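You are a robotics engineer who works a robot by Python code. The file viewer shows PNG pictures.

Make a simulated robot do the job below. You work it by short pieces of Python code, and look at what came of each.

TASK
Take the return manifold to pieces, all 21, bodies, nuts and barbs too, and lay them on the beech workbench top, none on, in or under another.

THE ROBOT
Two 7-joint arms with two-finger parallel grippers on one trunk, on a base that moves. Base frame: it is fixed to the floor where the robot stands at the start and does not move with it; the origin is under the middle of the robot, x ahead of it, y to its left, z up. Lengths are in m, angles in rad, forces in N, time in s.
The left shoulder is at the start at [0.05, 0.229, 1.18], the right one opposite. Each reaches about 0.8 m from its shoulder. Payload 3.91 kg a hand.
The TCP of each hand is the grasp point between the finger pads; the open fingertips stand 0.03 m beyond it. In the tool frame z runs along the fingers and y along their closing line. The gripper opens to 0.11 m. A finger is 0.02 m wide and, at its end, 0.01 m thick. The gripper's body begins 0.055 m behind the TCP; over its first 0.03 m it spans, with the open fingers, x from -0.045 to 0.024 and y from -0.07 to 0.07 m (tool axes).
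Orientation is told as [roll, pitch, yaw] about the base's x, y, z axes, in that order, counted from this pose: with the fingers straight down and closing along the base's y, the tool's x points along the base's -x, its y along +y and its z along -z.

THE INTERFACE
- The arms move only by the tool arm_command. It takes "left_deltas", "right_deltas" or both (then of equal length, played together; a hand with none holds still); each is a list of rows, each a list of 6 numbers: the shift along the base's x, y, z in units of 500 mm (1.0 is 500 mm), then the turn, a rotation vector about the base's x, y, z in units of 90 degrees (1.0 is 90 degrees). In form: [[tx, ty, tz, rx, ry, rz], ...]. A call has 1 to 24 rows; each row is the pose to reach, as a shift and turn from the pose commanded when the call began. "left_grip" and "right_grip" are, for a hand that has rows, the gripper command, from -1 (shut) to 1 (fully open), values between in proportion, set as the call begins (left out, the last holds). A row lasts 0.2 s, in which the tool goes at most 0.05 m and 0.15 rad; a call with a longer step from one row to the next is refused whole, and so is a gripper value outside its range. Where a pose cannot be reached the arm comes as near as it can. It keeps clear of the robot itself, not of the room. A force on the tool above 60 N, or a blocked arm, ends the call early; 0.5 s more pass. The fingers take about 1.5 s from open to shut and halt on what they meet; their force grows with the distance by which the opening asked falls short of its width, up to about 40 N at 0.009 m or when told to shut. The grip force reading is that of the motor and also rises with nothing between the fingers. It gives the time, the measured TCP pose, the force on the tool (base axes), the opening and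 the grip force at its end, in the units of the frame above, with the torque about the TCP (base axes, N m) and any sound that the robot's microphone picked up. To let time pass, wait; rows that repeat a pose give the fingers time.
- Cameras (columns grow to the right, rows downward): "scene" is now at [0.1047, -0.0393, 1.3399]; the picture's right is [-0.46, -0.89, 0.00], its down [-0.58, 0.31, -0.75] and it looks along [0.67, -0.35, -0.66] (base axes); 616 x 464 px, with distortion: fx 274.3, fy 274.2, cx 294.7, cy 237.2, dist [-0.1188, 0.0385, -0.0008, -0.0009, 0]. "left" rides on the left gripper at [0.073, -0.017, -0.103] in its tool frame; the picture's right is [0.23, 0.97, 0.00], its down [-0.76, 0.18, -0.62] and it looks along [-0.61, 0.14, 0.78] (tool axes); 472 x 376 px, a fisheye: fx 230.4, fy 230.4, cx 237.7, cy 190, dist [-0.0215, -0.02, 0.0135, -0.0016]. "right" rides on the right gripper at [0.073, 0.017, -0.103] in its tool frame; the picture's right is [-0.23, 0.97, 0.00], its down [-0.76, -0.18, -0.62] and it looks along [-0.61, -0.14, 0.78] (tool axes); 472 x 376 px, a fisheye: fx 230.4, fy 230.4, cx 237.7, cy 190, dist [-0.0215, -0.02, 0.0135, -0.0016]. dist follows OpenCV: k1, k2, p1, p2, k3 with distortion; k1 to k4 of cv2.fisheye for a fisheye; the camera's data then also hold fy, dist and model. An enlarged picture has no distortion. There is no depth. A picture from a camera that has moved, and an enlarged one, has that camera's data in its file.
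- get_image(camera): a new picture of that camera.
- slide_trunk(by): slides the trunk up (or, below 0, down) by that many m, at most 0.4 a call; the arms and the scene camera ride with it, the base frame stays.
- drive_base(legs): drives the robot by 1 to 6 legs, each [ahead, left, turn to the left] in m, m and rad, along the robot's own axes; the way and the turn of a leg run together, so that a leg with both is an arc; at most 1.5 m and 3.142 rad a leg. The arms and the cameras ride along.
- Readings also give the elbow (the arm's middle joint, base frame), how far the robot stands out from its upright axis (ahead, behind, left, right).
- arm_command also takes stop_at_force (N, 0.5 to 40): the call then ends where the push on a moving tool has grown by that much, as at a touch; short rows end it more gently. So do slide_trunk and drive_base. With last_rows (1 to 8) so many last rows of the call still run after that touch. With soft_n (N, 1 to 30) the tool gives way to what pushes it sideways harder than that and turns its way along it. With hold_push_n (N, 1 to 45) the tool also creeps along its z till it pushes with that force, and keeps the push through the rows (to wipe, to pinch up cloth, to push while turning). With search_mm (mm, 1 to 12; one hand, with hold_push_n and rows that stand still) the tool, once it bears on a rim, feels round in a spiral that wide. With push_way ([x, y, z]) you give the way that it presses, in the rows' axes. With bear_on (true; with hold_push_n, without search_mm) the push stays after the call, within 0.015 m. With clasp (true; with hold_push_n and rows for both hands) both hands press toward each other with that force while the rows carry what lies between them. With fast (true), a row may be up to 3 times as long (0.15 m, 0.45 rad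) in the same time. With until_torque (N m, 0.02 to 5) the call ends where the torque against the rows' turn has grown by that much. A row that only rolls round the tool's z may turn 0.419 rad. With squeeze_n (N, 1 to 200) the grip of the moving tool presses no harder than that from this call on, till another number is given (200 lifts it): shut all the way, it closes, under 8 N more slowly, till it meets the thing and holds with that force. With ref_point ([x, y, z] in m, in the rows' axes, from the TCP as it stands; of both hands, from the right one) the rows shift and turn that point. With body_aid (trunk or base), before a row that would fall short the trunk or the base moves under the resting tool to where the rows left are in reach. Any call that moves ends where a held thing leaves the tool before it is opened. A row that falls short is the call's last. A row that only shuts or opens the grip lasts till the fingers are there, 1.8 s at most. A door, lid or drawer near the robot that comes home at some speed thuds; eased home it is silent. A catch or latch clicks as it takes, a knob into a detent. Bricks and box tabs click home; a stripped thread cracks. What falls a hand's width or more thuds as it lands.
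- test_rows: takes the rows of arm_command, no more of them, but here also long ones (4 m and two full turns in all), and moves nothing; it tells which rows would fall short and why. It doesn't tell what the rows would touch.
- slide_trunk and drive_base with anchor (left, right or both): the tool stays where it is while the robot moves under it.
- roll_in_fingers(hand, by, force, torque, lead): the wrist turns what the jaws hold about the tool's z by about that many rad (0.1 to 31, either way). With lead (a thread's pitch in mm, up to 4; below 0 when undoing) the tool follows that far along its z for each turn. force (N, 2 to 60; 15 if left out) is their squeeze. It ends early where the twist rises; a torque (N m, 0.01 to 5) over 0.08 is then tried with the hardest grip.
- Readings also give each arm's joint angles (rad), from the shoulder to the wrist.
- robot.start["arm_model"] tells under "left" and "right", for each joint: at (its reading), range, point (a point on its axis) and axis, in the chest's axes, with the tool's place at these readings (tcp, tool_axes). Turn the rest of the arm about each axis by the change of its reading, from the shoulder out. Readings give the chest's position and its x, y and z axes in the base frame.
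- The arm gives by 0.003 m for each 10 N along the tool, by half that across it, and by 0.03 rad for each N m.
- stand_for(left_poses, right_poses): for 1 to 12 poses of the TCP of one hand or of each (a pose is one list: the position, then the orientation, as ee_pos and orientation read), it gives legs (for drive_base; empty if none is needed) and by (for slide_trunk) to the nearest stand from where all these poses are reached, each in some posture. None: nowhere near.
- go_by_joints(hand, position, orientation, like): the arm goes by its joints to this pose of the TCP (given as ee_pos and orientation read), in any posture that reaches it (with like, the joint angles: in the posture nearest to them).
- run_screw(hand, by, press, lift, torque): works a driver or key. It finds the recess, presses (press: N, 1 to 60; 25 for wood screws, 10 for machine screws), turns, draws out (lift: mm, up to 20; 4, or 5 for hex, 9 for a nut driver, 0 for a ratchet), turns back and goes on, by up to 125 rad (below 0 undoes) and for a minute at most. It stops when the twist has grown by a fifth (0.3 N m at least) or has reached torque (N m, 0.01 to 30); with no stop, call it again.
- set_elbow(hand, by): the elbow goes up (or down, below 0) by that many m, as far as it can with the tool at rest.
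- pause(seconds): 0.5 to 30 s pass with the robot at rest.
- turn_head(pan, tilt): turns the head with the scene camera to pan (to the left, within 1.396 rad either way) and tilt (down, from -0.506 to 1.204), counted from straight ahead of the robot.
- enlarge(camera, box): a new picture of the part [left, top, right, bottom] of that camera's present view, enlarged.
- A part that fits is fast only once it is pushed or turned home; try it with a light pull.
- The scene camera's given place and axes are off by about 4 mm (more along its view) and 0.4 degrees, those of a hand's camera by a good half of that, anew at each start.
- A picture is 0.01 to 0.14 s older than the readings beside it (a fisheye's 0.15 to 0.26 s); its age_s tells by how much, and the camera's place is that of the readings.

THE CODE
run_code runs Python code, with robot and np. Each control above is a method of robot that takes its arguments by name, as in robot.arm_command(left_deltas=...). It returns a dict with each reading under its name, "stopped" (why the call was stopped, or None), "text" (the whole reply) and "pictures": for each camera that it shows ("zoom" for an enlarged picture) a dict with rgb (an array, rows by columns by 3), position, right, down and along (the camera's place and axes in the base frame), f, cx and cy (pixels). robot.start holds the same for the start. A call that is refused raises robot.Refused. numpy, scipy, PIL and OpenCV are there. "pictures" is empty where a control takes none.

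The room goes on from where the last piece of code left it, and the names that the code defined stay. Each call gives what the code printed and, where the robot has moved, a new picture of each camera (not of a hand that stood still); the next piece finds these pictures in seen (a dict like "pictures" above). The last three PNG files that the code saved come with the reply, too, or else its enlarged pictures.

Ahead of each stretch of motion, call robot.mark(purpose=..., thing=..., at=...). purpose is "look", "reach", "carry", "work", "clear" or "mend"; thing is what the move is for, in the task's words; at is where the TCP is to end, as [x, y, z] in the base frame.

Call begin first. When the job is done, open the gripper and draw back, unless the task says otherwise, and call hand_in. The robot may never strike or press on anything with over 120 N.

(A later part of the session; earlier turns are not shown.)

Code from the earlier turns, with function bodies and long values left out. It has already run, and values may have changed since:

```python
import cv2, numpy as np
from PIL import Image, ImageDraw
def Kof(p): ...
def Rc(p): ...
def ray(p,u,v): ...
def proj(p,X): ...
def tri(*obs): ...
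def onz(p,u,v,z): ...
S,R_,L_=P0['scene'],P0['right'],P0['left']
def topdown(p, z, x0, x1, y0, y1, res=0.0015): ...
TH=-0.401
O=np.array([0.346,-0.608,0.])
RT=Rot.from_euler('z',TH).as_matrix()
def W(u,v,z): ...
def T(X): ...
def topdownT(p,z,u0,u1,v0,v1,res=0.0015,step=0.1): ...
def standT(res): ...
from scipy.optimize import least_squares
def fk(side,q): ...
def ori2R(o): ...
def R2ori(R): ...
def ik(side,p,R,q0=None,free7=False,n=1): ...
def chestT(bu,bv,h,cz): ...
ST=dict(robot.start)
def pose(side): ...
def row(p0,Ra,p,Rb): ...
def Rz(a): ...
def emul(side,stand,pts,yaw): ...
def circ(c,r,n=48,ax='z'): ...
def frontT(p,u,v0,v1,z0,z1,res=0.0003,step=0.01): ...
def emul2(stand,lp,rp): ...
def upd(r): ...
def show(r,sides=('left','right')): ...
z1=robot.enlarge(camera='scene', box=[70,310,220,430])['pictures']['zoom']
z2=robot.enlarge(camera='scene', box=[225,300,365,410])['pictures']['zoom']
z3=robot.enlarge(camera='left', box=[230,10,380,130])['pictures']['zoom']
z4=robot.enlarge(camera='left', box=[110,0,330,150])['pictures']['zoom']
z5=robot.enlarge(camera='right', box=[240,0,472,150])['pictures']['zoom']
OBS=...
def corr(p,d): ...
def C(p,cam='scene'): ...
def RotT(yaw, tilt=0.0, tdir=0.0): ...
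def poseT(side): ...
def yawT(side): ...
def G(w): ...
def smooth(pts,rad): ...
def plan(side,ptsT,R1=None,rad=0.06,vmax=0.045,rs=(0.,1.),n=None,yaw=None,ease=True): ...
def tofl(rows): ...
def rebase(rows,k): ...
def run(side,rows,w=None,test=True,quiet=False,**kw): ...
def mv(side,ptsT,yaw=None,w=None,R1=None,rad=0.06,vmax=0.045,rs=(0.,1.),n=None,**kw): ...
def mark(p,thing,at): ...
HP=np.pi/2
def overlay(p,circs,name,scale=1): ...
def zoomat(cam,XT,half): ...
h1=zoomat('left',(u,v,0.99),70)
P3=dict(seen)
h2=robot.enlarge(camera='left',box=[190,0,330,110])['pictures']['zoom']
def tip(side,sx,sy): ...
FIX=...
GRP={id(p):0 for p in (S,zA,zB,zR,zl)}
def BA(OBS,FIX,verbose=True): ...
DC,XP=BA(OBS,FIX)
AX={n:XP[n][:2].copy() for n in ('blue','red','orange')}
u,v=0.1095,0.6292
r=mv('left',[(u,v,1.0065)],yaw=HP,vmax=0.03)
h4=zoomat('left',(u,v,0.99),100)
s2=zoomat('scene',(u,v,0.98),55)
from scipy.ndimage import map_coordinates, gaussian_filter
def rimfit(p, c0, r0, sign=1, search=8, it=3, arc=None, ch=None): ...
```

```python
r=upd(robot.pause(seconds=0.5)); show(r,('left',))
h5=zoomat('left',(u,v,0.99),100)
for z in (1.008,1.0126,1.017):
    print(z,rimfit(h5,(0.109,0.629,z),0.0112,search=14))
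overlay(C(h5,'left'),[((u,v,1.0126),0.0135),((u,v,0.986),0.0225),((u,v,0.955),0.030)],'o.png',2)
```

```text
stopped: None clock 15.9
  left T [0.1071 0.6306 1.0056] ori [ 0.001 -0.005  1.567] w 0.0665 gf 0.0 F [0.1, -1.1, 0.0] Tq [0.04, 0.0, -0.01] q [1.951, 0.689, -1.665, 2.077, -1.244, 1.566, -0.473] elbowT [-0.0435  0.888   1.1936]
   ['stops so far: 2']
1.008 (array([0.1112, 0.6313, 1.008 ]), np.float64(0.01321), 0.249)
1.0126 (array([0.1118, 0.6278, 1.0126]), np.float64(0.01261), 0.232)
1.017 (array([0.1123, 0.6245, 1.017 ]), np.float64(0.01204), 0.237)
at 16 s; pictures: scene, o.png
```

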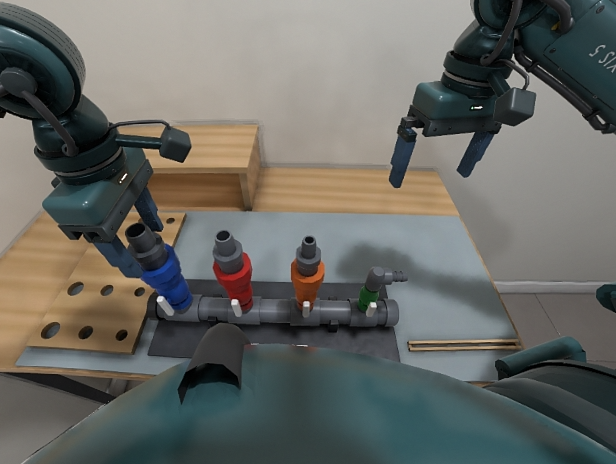

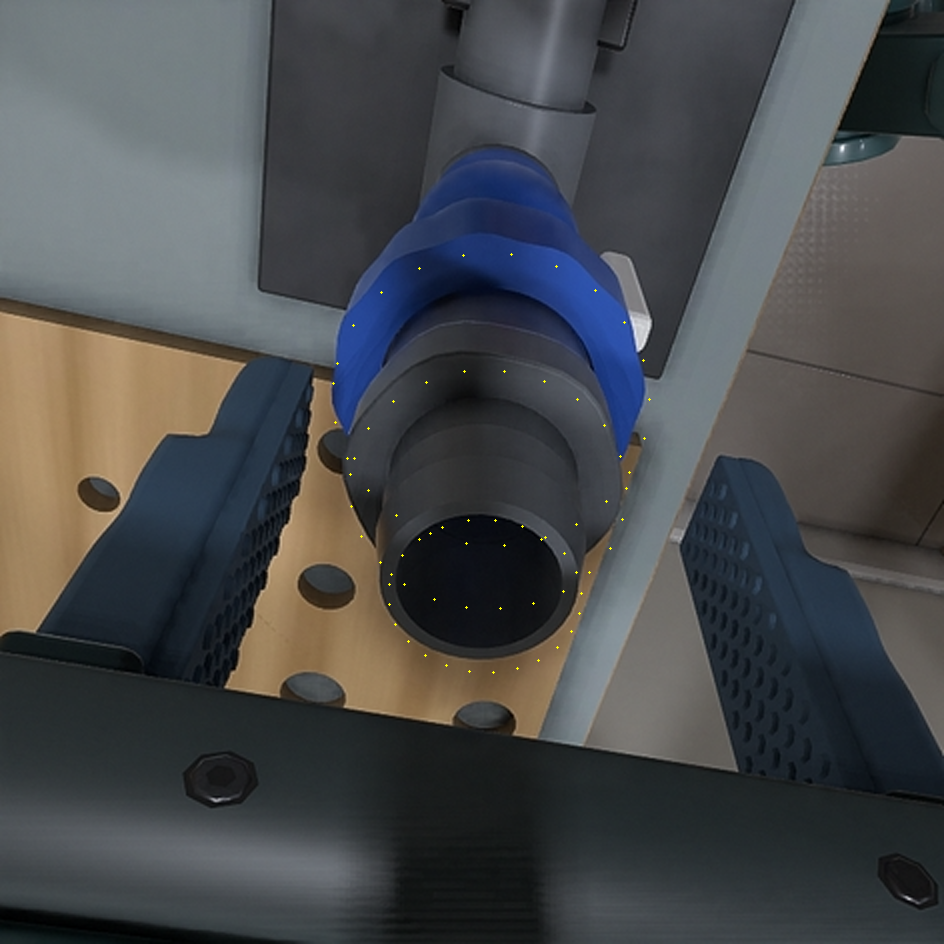

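```python
c5=rimfit(h5,T(onz(h5,239.5,290,1.0126)),0.0111,search=4); print(c5)
q5=proj(h5,W(*c5[0]))[0]
for n in OBS: OBS[n]=[o for o in OBS[n] if o[1] is not h1 and o[1] is not h2 and o[1] is not P3['left']]
OBS['blue']+=[('left',h5,*q5)]; OBS['pBL']+=[('left',h5,129.5,145)]; OBS['pFL']+=[('left',h5,329.5,189)]
OBS.pop('h33')
s3=zoomat('scene',(u,v,0.98),55)
FIX+= [('scene',s2,586/1.5,247/1.5,tip('left',1,-1))]
GRP.update({id(p):1 for p in (z3,z4,z5)}); GRP.pop(id(z1)); GRP.pop(id(z2))
DC,XP=BA(OBS,FIX)
```

```text
(array([0.1119, 0.6265, 1.0126]), np.float64(0.01145), 0.01)
scene [-0.0014  0.0016 -0.0026 -0.0016 -0.0042 -0.0037]
left [ 0.0002  0.0003  0.0019  0.0003 -0.0003  0.0005]
right [-0.0009 -0.0047 -0.0006  0.0013  0.0001 -0.0002]
[[-0.0012 -0.0013 -0.0003  0.0029]
 [ 0.0006 -0.0001  0.0002  0.0002]] [0.2, 0.9, 1.0, 0.7, 1.0, 3.5]
blue [0.1107 0.6286 1.0107] [0.5, 0.2, 0.0, 1.0, 1.1, 0.6]
red [0.111  0.5188 1.0048] [0.5, 0.5, 0.5, 0.3, 0.6, 0.2, 0.1]
orange [0.1114 0.4148 0.9998] [0.4, 0.5, 0.2, 0.3, 0.3, 0.3, 0.6]
elbow [0.1116 0.3153 0.9357] [0.6, 0.1, 1.5, 0.4, 0.7, 0.7]
pFR [0.0336 0.251  0.7719] [0.6, 0.5, 0.8, 0.7, 1.0]
pBR [0.1912 0.2517 0.7746] [0.8, 2.9, 1.2]
pBL [0.1901 0.6881 0.7738] [3.7, 0.7, 2.1, 0.2, 0.1]
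pFL [0.0335 0.6854 0.777 ] [0.4, 0.6, 2.8, 3.6, 0.8, 0.6, 1.0]
h23 [0.1513 0.7441 0.7821] [0.5, 0.6, 0.1]
at 16 s; pictures: 085_zoom.png
```

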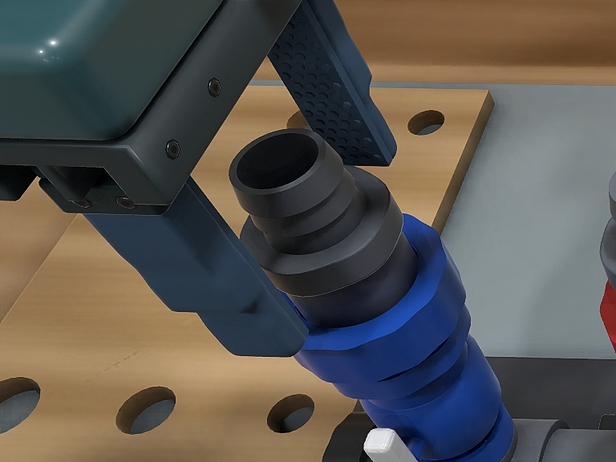

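```python
AX={n:XP[n][:2].copy() for n in ('blue','red','orange')}; AX['green']=XP['elbow'][:2].copy()
u,v=0.1112,0.6283
r=mv('left',[(u,v,1.0055)],yaw=HP,w=0.056,n=2)
mark('work','blue branch barb',(u,v,1.012))
r=upd(robot.roll_in_fingers(hand='left',by=-3.2,force=20,lead=-2.3)); show(r,('left',))
```

```text
stopped: None clock 16.5
  left T [0.1108 0.6271 1.0067] ori [ 0.001 -0.005  1.567] w 0.0564 gf 0.2 F [0.5, 0.2, 0.0] Tq [0.01, 0.04, 0.01] q [1.95, 0.675, -1.665, 2.061, -1.246, 1.566, -0.475] elbowT [-0.0431  0.8855  1.1893]
   ["left joints allow a turn about the tool's z of: [2.618, -4.014]", 'stops so far: 2']
stopped: None clock 26.7
  left T [0.1122 0.6312 1.0054] ori [ 0.001  0.003 -1.511] w 0.0681 gf 0.0 F [-0.1, -0.4, 0.6] Tq [0.02, 0.04, -0.03] q [2.169, 0.649, -1.918, 2.061, -1.138, 1.395, 2.648] elbowT [-0.0596  0.8729  1.2417]
   ['stops so far: 2', 'fingers rolled: -3.194', 'strokes: 2']
at 27 s; pictures: scene, left
```

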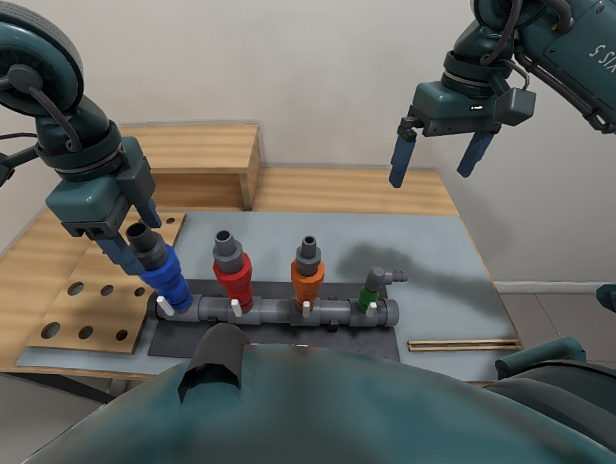

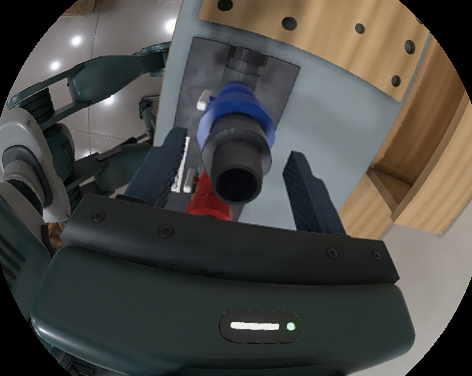

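```python
print(r['text'])
h6=zoomat('left',(u,v,0.99),100)
for z in (1.009,1.011,1.013):
    print(z,rimfit(h5,T(onz(h5,239.5,290,z)),0.0114,search=4),rimfit(h6,T(onz(h6,*proj(h6,onz(seen['left'],237.5,186,z))[0],z)),0.0114,search=6))
s4=zoomat('scene',(u,v,0.98),55)
Image.fromarray(np.hstack([s3['rgb'],s4['rgb']])).save('o2.png'); Image.fromarray(h6['rgb']).save('o.png')
```

```text
clock: 26.7
left_ee_pos: [0.6957, -0.0707, 1.0054]
left_orientation: [0.001, 0.003, -1.912]
left_contact_force: [-0.1, -0.4, 0.6]
left_mean force: [-0.21, -0.01, -0.2]
left_ft_torque: [0.02, 0.04, -0.03]
left_gripper_width: 0.0681
left_grip_force: 0.0
left_joint angles: [2.169, 0.649, -1.918, 2.061, -1.138, 1.395, 2.648]
left_elbow: [0.6319, 0.2189, 1.2417]
right_ee_pos: [0.6467, -0.4801, 1.0422]
right_orientation: [0.0, 0.0, -0.13]
right_contact_force: [0.4, -0.4, 0.1]
right_mean force: [0.14, -0.09, -0.09]
right_ft_torque: [-0.02, -0.01, 0.02]
right_gripper_width: 0.1102
right_grip_force: 0.2
right_joint angles: [1.503, 1.122, -1.03, 2.042, -1.367, 2.009, -2.183]
right_elbow: [0.4521, -0.6687, 1.0992]
trunk travel left (down, up): [-0.321, 0.182]
robot x, y, heading: [0.3128, -0.1451, -0.128]
stands out: [0.427, 0.295, 0.468, 0.571]
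chest position: [0.315, -0.1443, 1.1009]
chest axes: [[0.9916, -0.1291, 0.0], [0.1291, 0.9916, 0.0], [0.0, 0.0, 1.0]]
head pan, tilt: [-0.248, 0.85]
stops so far: 2
fingers rolled: -3.194
strokes: 2
1.009 (array([0.1114, 0.6292, 1.009 ]), np.float64(0.01188), 0.014) (array([0.1127, 0.627 , 1.009 ]), np.float64(0.01185), 0.02)
1.011 (array([0.1117, 0.6277, 1.011 ]), np.float64(0.01164), 0.013) (array([0.1122, 0.6285, 1.011 ]), np.float64(0.01162), 0.024)
1.013 (array([0.1119, 0.6262, 1.013 ]), np.float64(0.01141), 0.018) (array([0.1118, 0.6299, 1.013 ]), np.float64(0.01138), 0.018)
at 27 s; pictures: o2.png, o.png
```

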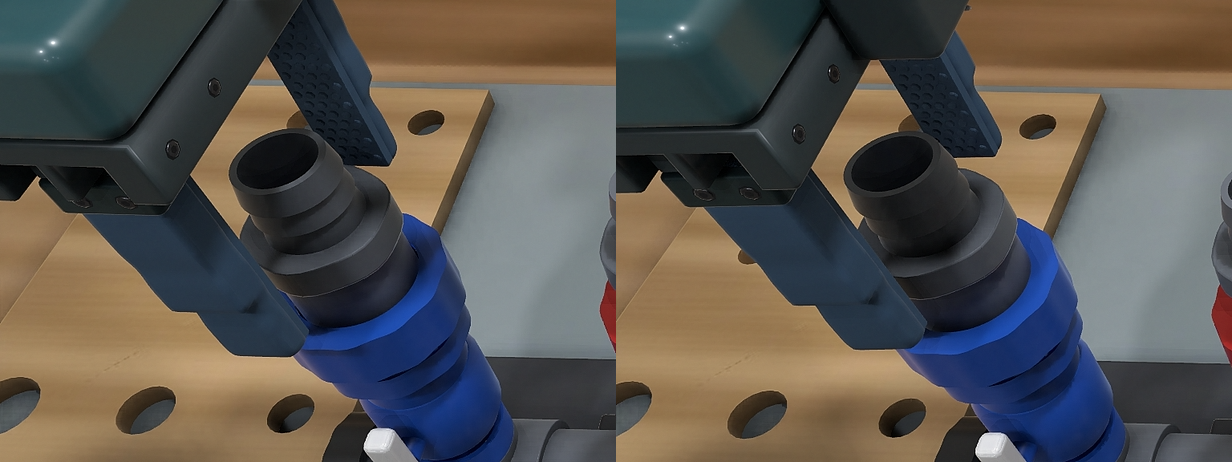

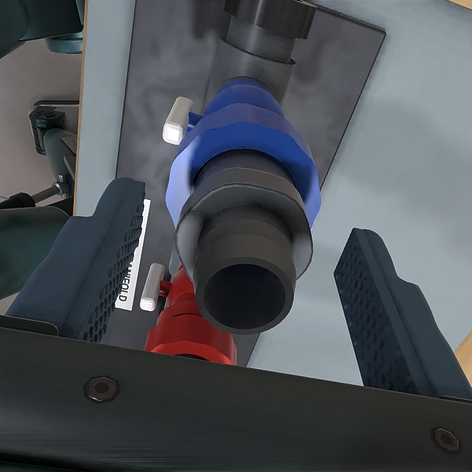

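```python
for s in (s2,s3,s4):
    print(rimfit(C(s),(0.1107,0.6286,1.0107),0.0116,search=4), rimfit(C(s),(0.1107,0.6286,0.953),0.0215,search=5,arc=(2.2,4.8),ch=[-1,0,1]))
Image.fromarray(np.hstack([frontT(C(s),0.111,0.58,0.68,0.89,1.04,res=0.0002) for s in (s3,s4)])).save('o2.png')
```

```text
(array([0.1115, 0.6288, 1.0107]), np.float64(0.01151), 0.071) (array([0.1101, 0.6274, 0.953 ]), np.float64(0.02033), 0.083)
(array([0.1116, 0.629 , 1.0107]), np.float64(0.01151), 0.023) (array([0.1102, 0.6276, 0.953 ]), np.float64(0.02037), 0.044)
(array([0.1123, 0.6283, 1.0107]), np.float64(0.01151), 0.053) (array([0.1101, 0.6273, 0.953 ]), np.float64(0.02005), 0.09)
at 27 s; pictures: o2.png
```

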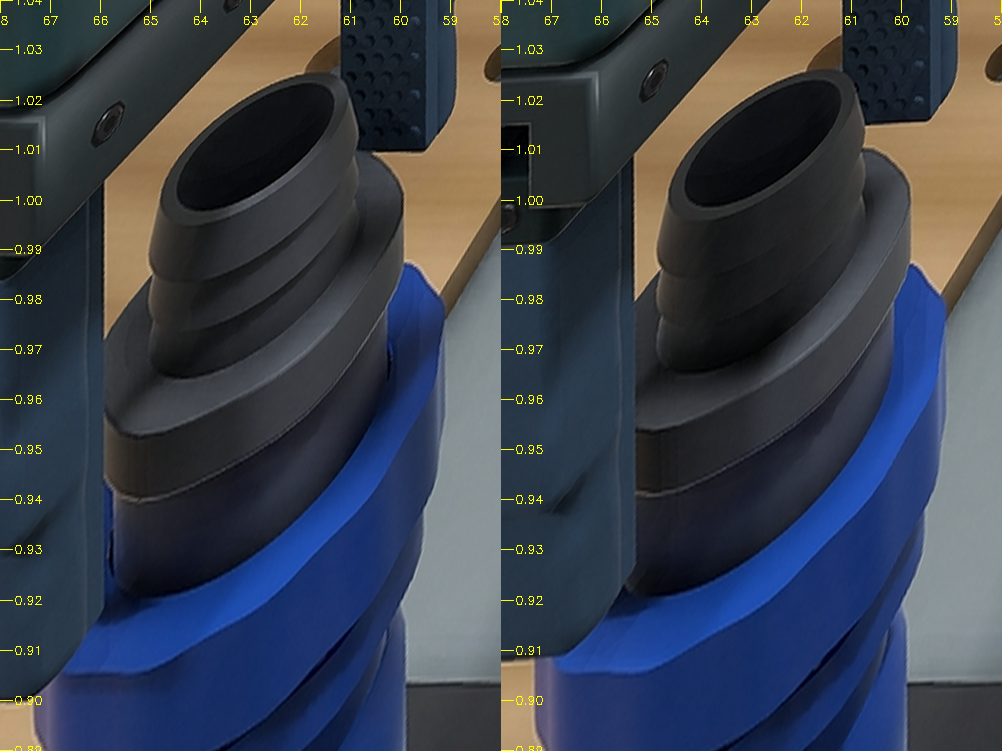

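```python
r=upd(robot.roll_in_fingers(hand='left',by=-12.0,force=20,lead=-2.3)); show(r,('left',))
s5=zoomat('scene',(u,v,0.98),55)
print(rimfit(C(s5),(0.1127,0.6306,1.0107),0.0116,search=10))
```

```text
stopped: None clock 87.7
  left T [0.1131 0.6295 1.0113] ori [-0.004  0.01  -2.164] w 0.0681 gf 0.1 F [0.3, -0.2, -0.1] Tq [0.0, 0.01, 0.01] q [1.74, 0.672, -1.415, 2.054, -1.335, 1.744, 2.117] elbowT [-0.0281  0.8861  1.1452]
   ['stops so far: 2', 'fingers rolled: -12.008', 'strokes: 5']
(array([0.1119, 0.6297, 1.0107]), np.float64(0.01254), 0.238)
at 88 s; pictures: scene, left, 096_zoom.png
```

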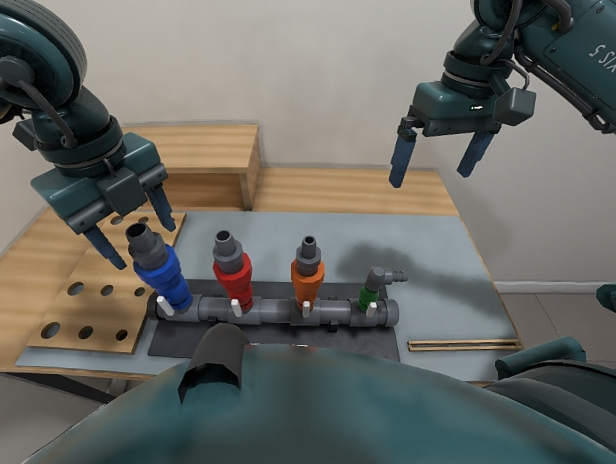

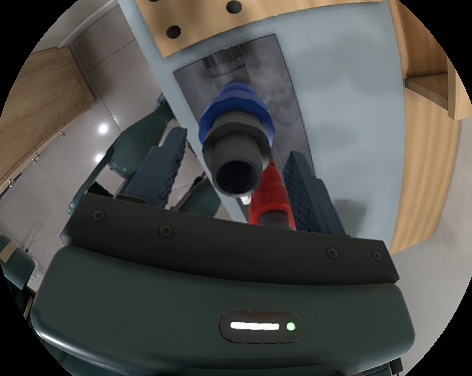

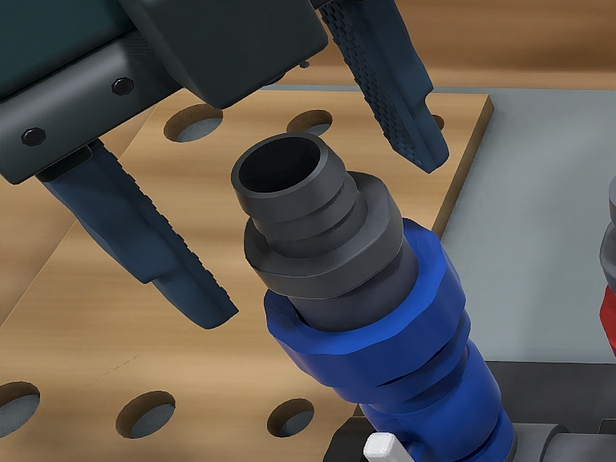

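```python
h7=zoomat('left',(u,v,0.975),50)
Image.fromarray(np.hstack([topdownT(C(s),0.984,0.075,0.15,0.59,0.665,res=0.00018,step=0.01) for s in (s3,s4,s5)])).save('o2.png')
Image.fromarray(np.hstack([topdownT(s,0.984,0.075,0.15,0.59,0.665,res=0.00018,step=0.01) for s in (h5,h6,h7)])).save('o3.png')
Image.fromarray(cv2.resize((255*(h7['rgb']/255.)**0.6).astype(np.uint8),None,fx=2,fy=2,interpolation=cv2.INTER_CUBIC)).save('o.png')
print(rimfit(C(s5),(0.1115,0.6286,1.0107),0.0115,search=4))
```

```text
(array([0.1118, 0.6284, 1.0107]), np.float64(0.01151), 0.046)
at 88 s; pictures: o2.png, o3.png, o.png
```

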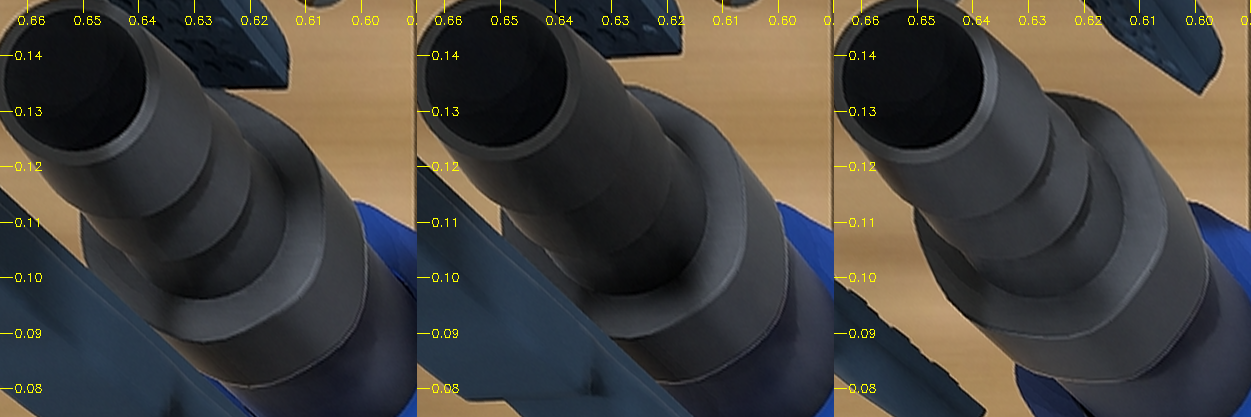

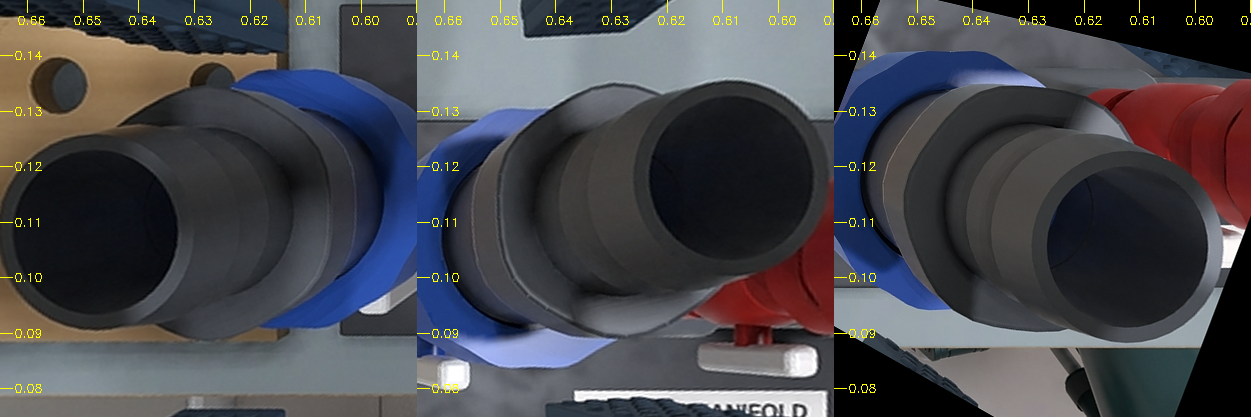

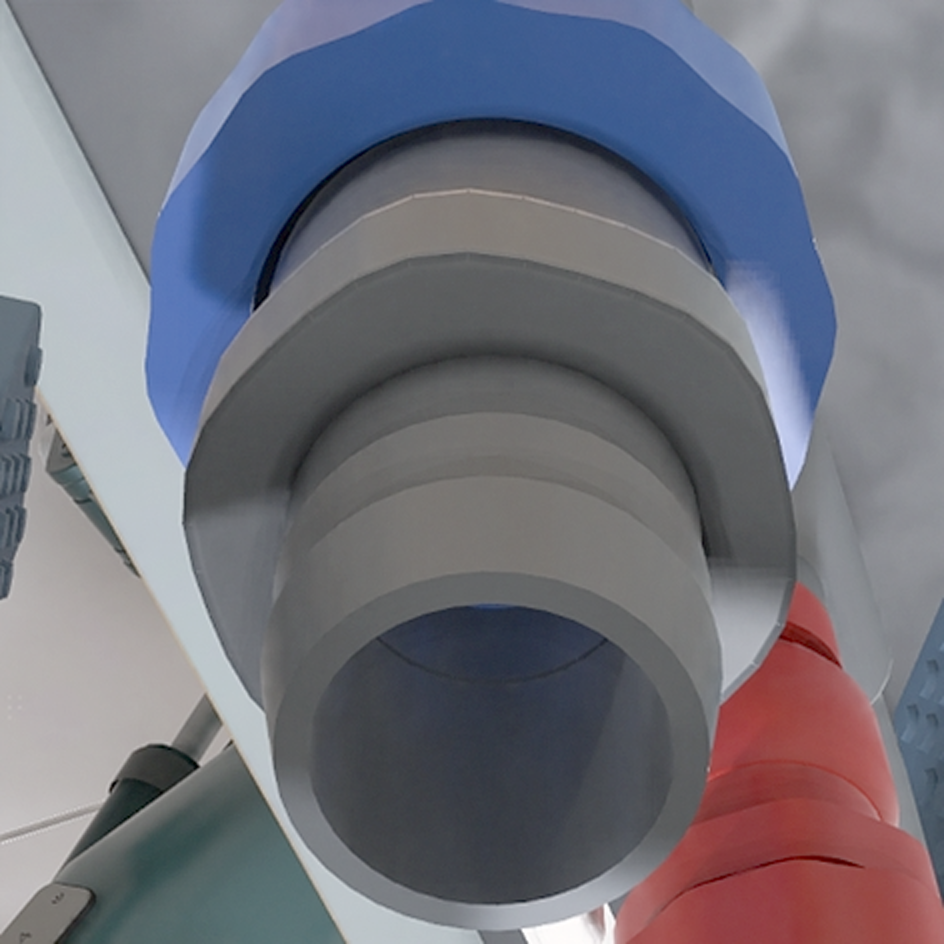

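```python
AX['blue']=np.array([0.1118,0.6282]); u,v=AX['blue']
y=yawT('left'); print(y)
r=mv('left',[(u,v,1.004)],yaw=y,w=0.056,n=2)
def grip(side,w,sq=None,**kw):
    a={side+'_deltas':[[0.]*6],side+'_grip':G(w)}
    if sq is not None: a['squeeze_n']=sq
    r=upd(robot.arm_command(**a,**kw)); show(r,(side,)); return r
r=grip('left',0,sq=35)
def up(side,dz,n,**kw):
    rows=[[0,0,dz*(i+1)/n/0.5,0,0,0] for i in range(n)]
    r=upd(robot.arm_command(**{side+'_deltas':rows},**kw)); show(r,(side,)); return r
r=up('left',0.03,8,stop_at_force=20)
s6=zoomat('scene',(u,v,0.98),55)
```

```text
-2.1639600004533532
stopped: None clock 88.5
  left T [0.1121 0.629  1.0035] ori [ 0.004  0.001 -2.164] w 0.0558 gf 0.0 F [0.3, 1.0, -0.1] Tq [0.0, -0.01, 0.0] q [1.726, 0.679, -1.421, 2.066, -1.347, 1.728, 2.119] elbowT [-0.0254  0.8894  1.1417]
   ["left joints allow a turn about the tool's z of: [5.061, -0.873]", 'stops so far: 2']
stopped: None clock 89.4
  left T [0.1115 0.6291 1.0034] ori [ 0.004  0.002 -2.164] w 0.0449 gf 31.4 F [0.3, 0.1, -0.7] Tq [0.02, -0.02, 0.0] q [1.726, 0.681, -1.421, 2.068, -1.349, 1.728, 2.121] elbowT [-0.0313  0.8867  1.142 ]
   ["left joints allow a turn about the tool's z of: [5.061, -0.873]", 'stops so far: 2']
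stopped: None clock 91.4
  left T [0.1109 0.628  1.0354] ori [ 0.002 -0.001 -2.164] w 0.0449 gf 30.9 F [-0.1, 0.4, -0.5] Tq [0.01, 0.01, -0.04] q [1.777, 0.667, -1.379, 2.03, -1.279, 1.778, 2.115] elbowT [-0.0294  0.8865  1.1548]
   ["left joints allow a turn about the tool's z of: [5.061, -0.873]", 'heard: pop', 'stops so far: 2']
at 91 s; pictures: scene, left, 105_zoom.png
```

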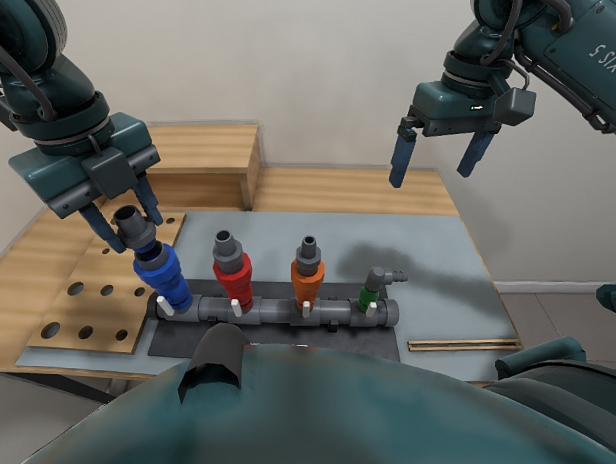

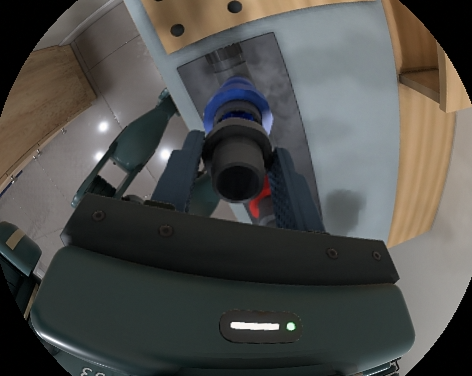

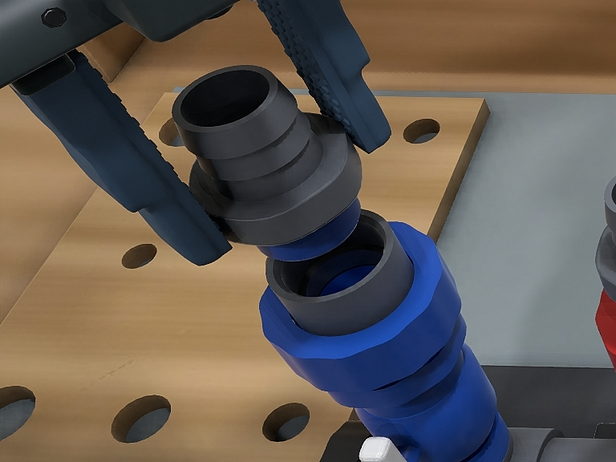

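```python
P4=dict(seen)
print('wall floor line',T(onz(C(S),131,388,0)),T(onz(C(S),150,325,0)),T(onz(C(S),122,430,0)))
print('cab floor corner',T(onz(L_,376,56,0)),T(onz(P3['left'],343,172,0)))
X,e=tri((P3['left'],367,117),(P4['left'],22,76)); print(T(X),e)
for z in (0.6,0.7,0.8,0.9): print(z,T(onz(P3['left'],367,117,z)),T(onz(P3['left'],408,305,z)))
Image.fromarray(frontT(C(s6),0.111,0.58,0.68,0.92,1.07,res=0.0002)).save('o2.png')
overlay(C(s6),[((0.111,0.628,z),0.0165) for z in (0.985,0.99)]+[((0.1113,0.6285,0.972),0.0203)],'o.png',1.5)
```

```text
wall floor line [0.0467 1.1723 0.    ] [ 0.3888  1.1793 -0.    ] [-0.1288  1.1519  0.    ]
cab floor corner [-0.7222  1.2057  0.    ] [-0.7233  1.1418  0.    ]
[0.2754 0.5753 1.3057] [0.0614, 0.0614]
0.6 [-0.2741  0.6434  0.6   ] [-2.1148  2.0865  0.6   ]
0.7 [-0.2032  0.6277  0.7   ] [-1.7198  1.8167  0.7   ]
0.8 [-0.1323  0.6119  0.8   ] [-1.3249  1.5469  0.8   ]
0.9 [-0.0614  0.5961  0.9   ] [-0.9299  1.277   0.9   ]
at 91 s; pictures: o2.png, o.png
```

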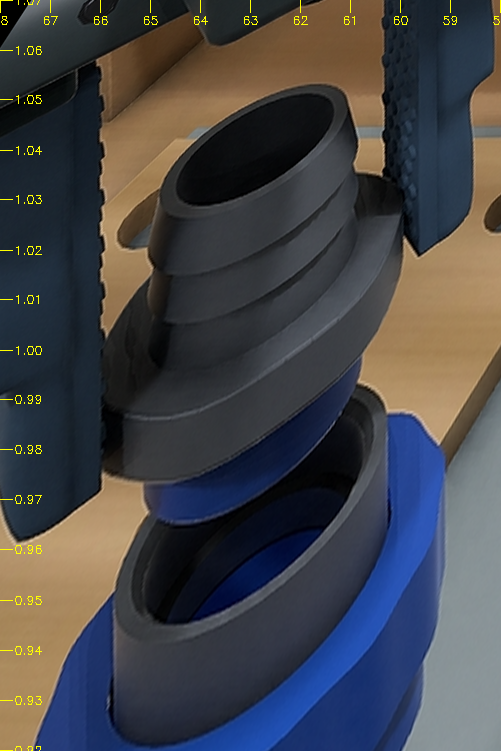

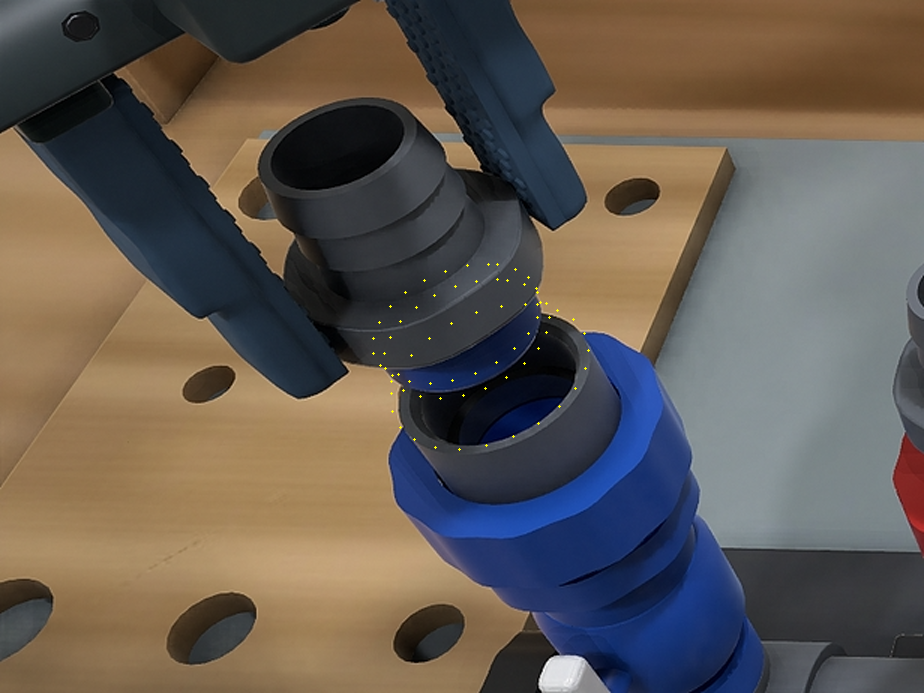

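```python
SL={}
SL['blue barb']=(0.20,1.058)
su,sv=SL['blue barb']
mark('carry','blue branch barb',(su,sv,0.813))
r=mv('left',[(0.115,0.66,1.06),(su-0.01,sv-0.05,0.95),(su,sv,0.90),(su,sv,0.832)],yaw=1.9,rs=(0,0.85))
r=up('left',-0.03,8,stop_at_force=3)
s=zoomat('scene',(su,sv,0.80),50)
```

```text
stopped: None clock 95.8
  left T [0.2004 1.0571 0.8289] ori [ 0.001 -0.002  1.905] w 0.0449 gf 31.3 F [-0.1, 0.5, -0.1] Tq [-0.01, -0.02, 0.01] q [1.384, 0.794, -1.468, 0.618, -1.625, 1.445, -1.689] elbowT [-0.0573  0.9109  1.0576]
   ["left joints allow a turn about the tool's z of: [1.222, -4.712]", 'stops so far: 2']
stopped: stopped in row 8 (left hand): the force on the tool changed by as much as was asked; the commanded pose now lies on the row's line, as far along as the tool got clock 97.8
  left T [0.2001 1.0572 0.8096] ori [ 0.001 -0.002  1.905] w 0.0449 gf 32.4 F [-0.1, -0.9, 1.0] Tq [-0.01, 0.02, 0.02] q [1.346, 0.77, -1.464, 0.572, -1.618, 1.408, -1.71] elbowT [-0.0537  0.9052  1.0505]
   ["left joints allow a turn about the tool's z of: [1.222, -4.712]", 'stops so far: 2', "stopped in row 8 (left hand): the force on the tool changed by as much as was asked; the commanded pose now lies on the row's line, as far along as the tool got"]
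at 98 s; pictures: scene, left, 111_zoom.png
```

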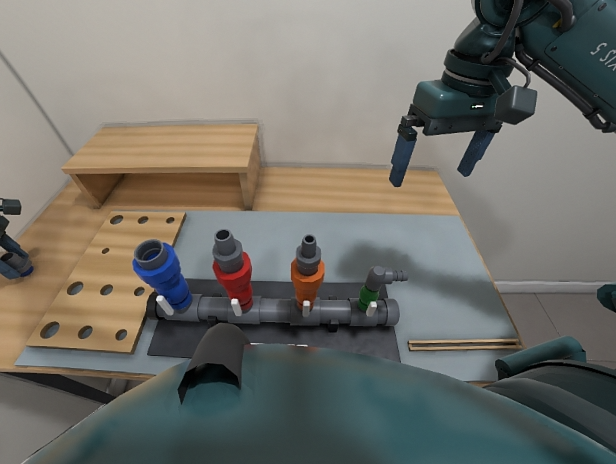

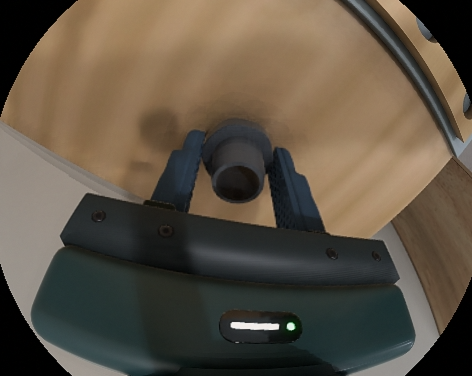

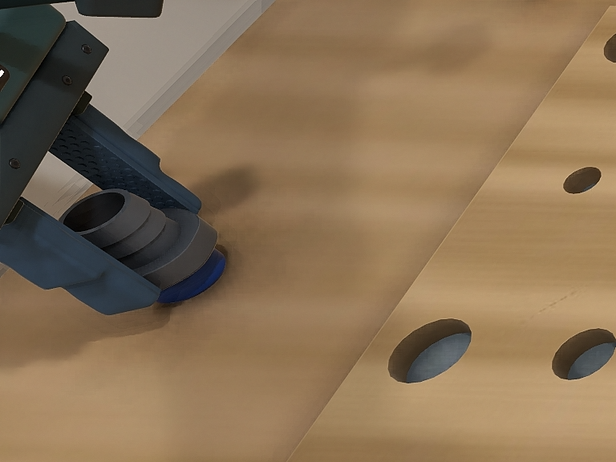

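```python
ZT=0.762
mark('clear','blue branch barb',(su,sv,0.88))
r=grip('left',0.062)
u,v=AX['blue']
mark('reach','blue union nut',(u,v,0.962))
r=mv('left',[(su,sv,0.93),(0.125,0.76,1.06),(u,v,1.06),(u,v,0.962)],yaw=1.2,w=0.078,rs=(0.15,0.85),rad=0.05)
def settle(side):
    r=upd(robot.pause(seconds=0.5)); return r
def handcheck(side,c,r0,half=90,sign=1,search=12,ch=None,name='o.png',extra=()):
    h=zoomat(side,c,half); hc=C(h,side)
    f=rimfit(hc,c,r0,sign=sign,search=search,ch=ch); print('rim',f,'tcp',poseT(side)[0])
    overlay(hc,[(f[0],f[1])]+list(extra),name,1.5); return h,f
settle('left')
h,f=handcheck('left',(u,v,0.972),0.0165,extra=[((u,v,0.953),0.030)])
```

```text
stopped: None clock 98.3
  left T [0.2002 1.0571 0.8095] ori [ 0.001 -0.002  1.905] w 0.0618 gf 0.0 F [-0.7, 0.1, -0.5] Tq [0.01, -0.05, 0.0] q [1.346, 0.77, -1.464, 0.572, -1.618, 1.408, -1.709] elbowT [-0.0537  0.9052  1.0505]
   ["left joints allow a turn about the tool's z of: [1.222, -4.712]", 'stops so far: 2']
stopped: None clock 102.0
  left T [0.1119 0.627  0.9608] ori [0.001 0.003 1.195] w 0.0779 gf 0.1 F [-0.2, 0.7, -0.2] Tq [0.03, 0.01, 0.01] q [1.719, 0.696, -1.559, 2.098, -1.417, 1.602, -0.812] elbowT [-0.0354  0.8929  1.1383]
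   ["left joints allow a turn about the tool's z of: [2.094, -3.84]", 'stops so far: 2']
rim (array([0.1107, 0.6288, 0.972 ]), np.float64(0.01795), 0.296) tcp [0.1121 0.6272 0.9613]
at 103 s; pictures: scene, left, o.png
```

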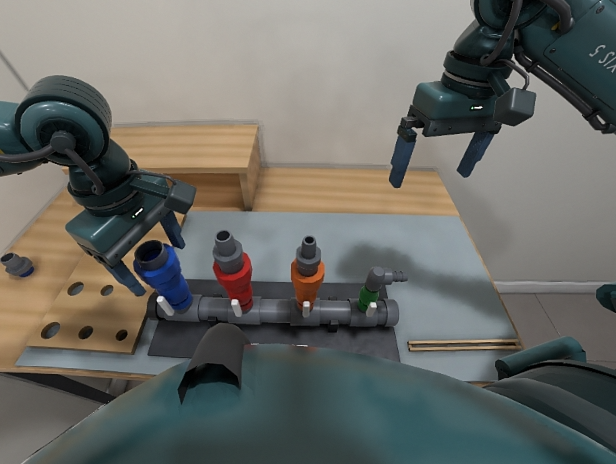

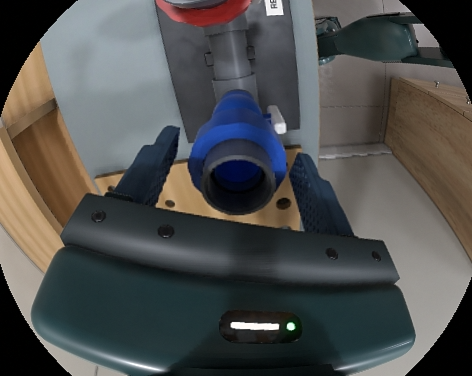

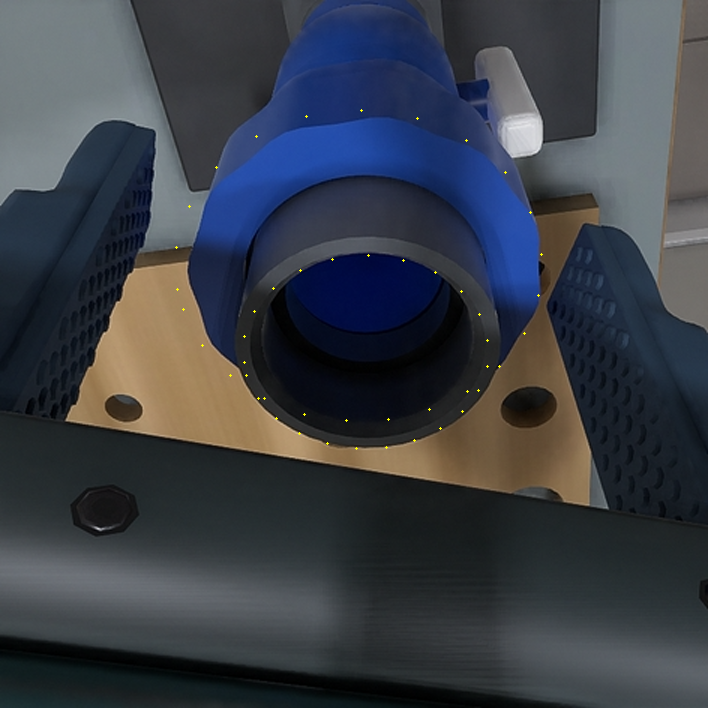

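```python
def fixzoom(box): return robot.enlarge(camera='scene',box=box)['pictures']['zoom']
BB=[120,225,210,320]
sA=fixzoom(BB)
mark('work','blue union nut',(u,v,0.97))
r=upd(robot.roll_in_fingers(hand='left',by=-6.0,force=20,lead=-2.5)); show(r,('left',))
sB=fixzoom(BB)
Image.fromarray(np.hstack([sA['rgb'],sB['rgb']])).save('o2.png')
```

```text
stopped: None clock 125.0
  left T [0.1118 0.6287 0.9639] ori [ 0.     0.005 -2.224] w 0.0738 gf 0.0 F [0.0, -0.1, -0.5] Tq [0.0, -0.01, 0.02] q [1.67, 0.695, -1.494, 2.098, -1.438, 1.655, 2.058] elbowT [-0.031   0.8945  1.1268]
   ['stops so far: 2', 'fingers rolled: -6.004', 'strokes: 3']
at 125 s; pictures: scene, left, o2.png
```

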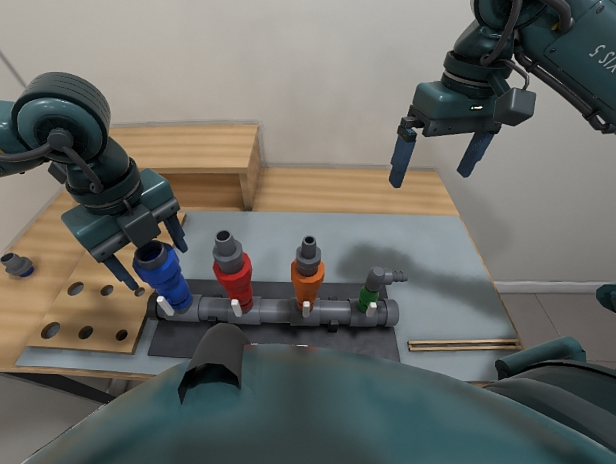

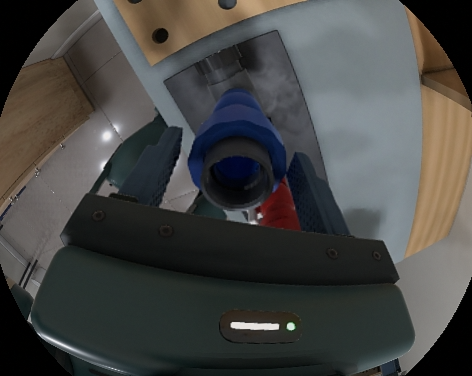

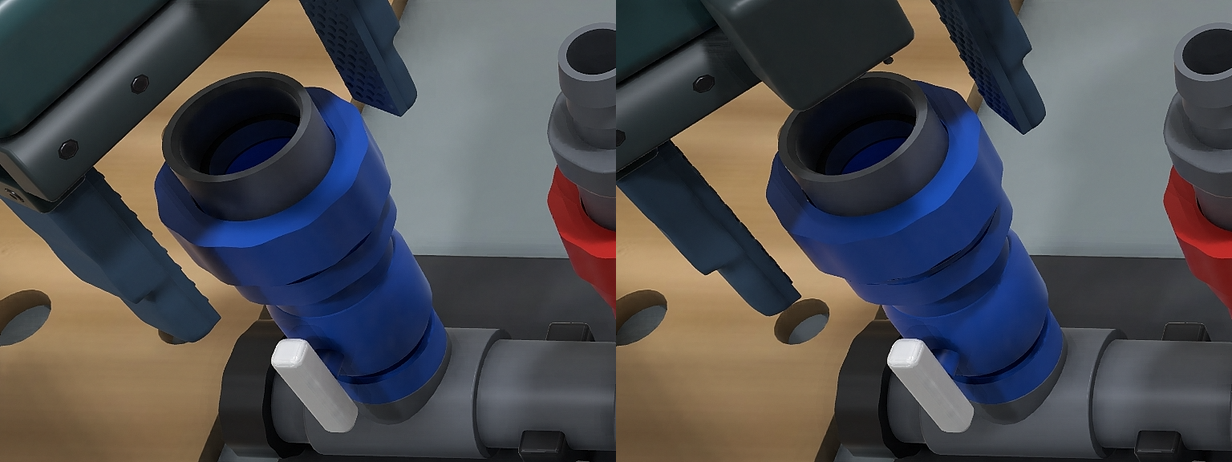

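```python
r=upd(robot.roll_in_fingers(hand='left',by=-25.0,force=20,lead=-2.5)); show(r,('left',))
sB=fixzoom(BB)
```

```text
stopped: it has come off its thread and is still held clock 178.2
  left T [0.1133 0.6282 0.9756] ori [-0.006 -0.007 -1.69 ] w 0.0586 gf 17.7 F [-0.1, -0.2, 0.7] Tq [-0.01, 0.0, -0.01] q [1.569, 0.677, -1.347, 2.084, -1.452, 1.761, 2.597] elbowT [-0.0261  0.8891  1.1032]
   ['stops so far: 2', 'fingers rolled: -13.09', 'strokes: 5', 'stopped: it has come off its thread and is still held']
at 178 s; pictures: scene, left, 125_zoom.png
```

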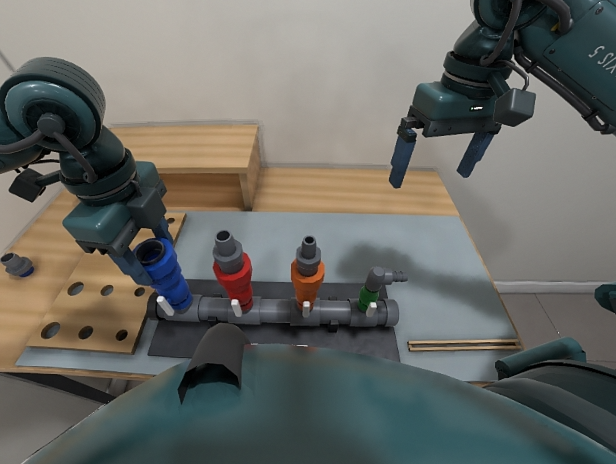

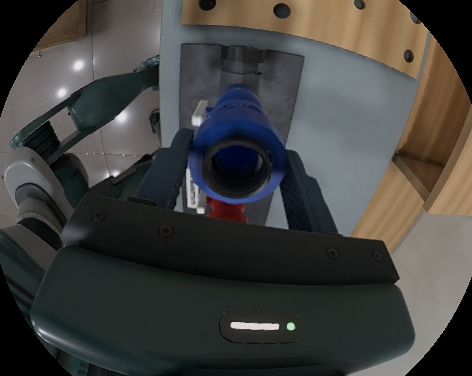

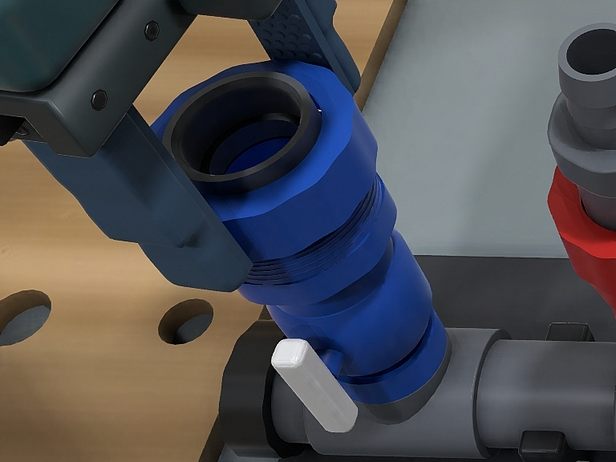

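```python
SL['blue nut']=(0.262,0.978); su,sv=SL['blue nut']
mark('carry','blue union nut',(su,sv,0.795))
p,_=poseT('left'); y=yawT('left')
r=mv('left',[(u,v,1.018)],yaw=y,vmax=0.012)
sB=fixzoom(BB)
```

```text
stopped: None clock 179.5
  left T [0.1103 0.6273 1.0155] ori [ 0.002  0.002 -1.69 ] w 0.0588 gf 31.5 F [-0.5, -0.6, -0.5] Tq [0.0, -0.05, -0.02] q [1.775, 0.677, -1.422, 2.051, -1.3, 1.74, 2.585] elbowT [-0.0321  0.8869  1.1541]
   ["left joints allow a turn about the tool's z of: [5.585, -0.524]", 'stops so far: 2']
at 180 s; pictures: scene, left, 129_zoom.png
```

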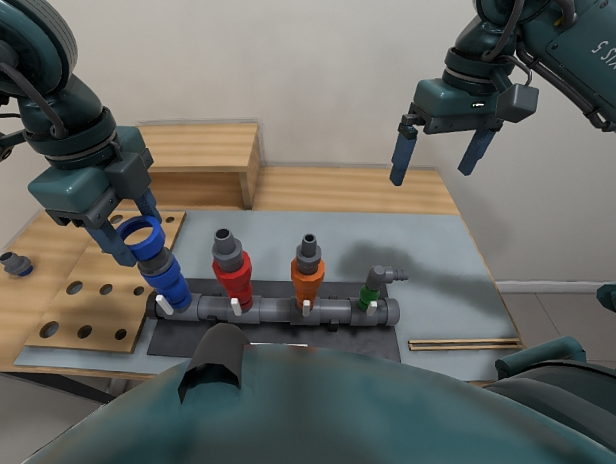

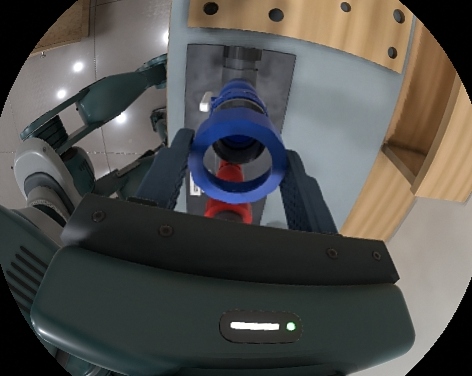

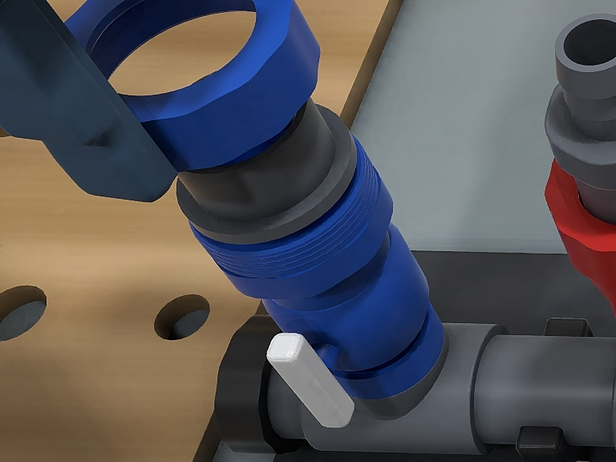

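```python
def setdown(side,zexp,f=3,extra=0.008):
    z=poseT(side)[0][2]; dz=zexp-extra-z
    r=up(side,dz,max(3,int(abs(dz)/0.004)),stop_at_force=f)
    if not r['stopped']: print('!! no touch')
    return r
r=mv('left',[(u+0.01,v+0.05,1.03),(su-0.02,sv-0.05,0.92),(su,sv,0.87),(su,sv,0.806)],yaw=4.71,rad=0.05)
r=setdown('left',0.7945)
sB=fixzoom(BB)
```

```text
stopped: None clock 182.4
  left T [0.2632 0.9796 0.8068] ori [-0.006 -0.004 -1.572] w 0.0588 gf 30.9 F [0.2, 1.1, 0.1] Tq [-0.02, -0.01, 0.03] q [1.381, 0.6, -1.527, 0.565, -1.599, 1.408, 1.262] elbowT [-0.01    0.8734  1.0437]
   ["left joints allow a turn about the tool's z of: [4.189, -1.745]", 'stops so far: 2']
stopped: stopped in row 5 (left hand): the force on the tool changed by as much as was asked; the commanded pose now lies on the row's line, as far along as the tool got clock 184.1
  left T [0.2627 0.9797 0.7919] ori [-0.008 -0.004 -1.572] w 0.0588 gf 30.7 F [0.2, 0.3, 0.2] Tq [-0.01, 0.06, 0.0] q [1.354, 0.581, -1.525, 0.531, -1.597, 1.384, 1.246] elbowT [-0.0088  0.8683  1.0422]
   ["left joints allow a turn about the tool's z of: [4.189, -1.745]", 'stops so far: 2', "stopped in row 5 (left hand): the force on the tool changed by as much as was asked; the commanded pose now lies on the row's line, as far along as the tool got"]
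at 184 s; pictures: scene, left, 134_zoom.png
```

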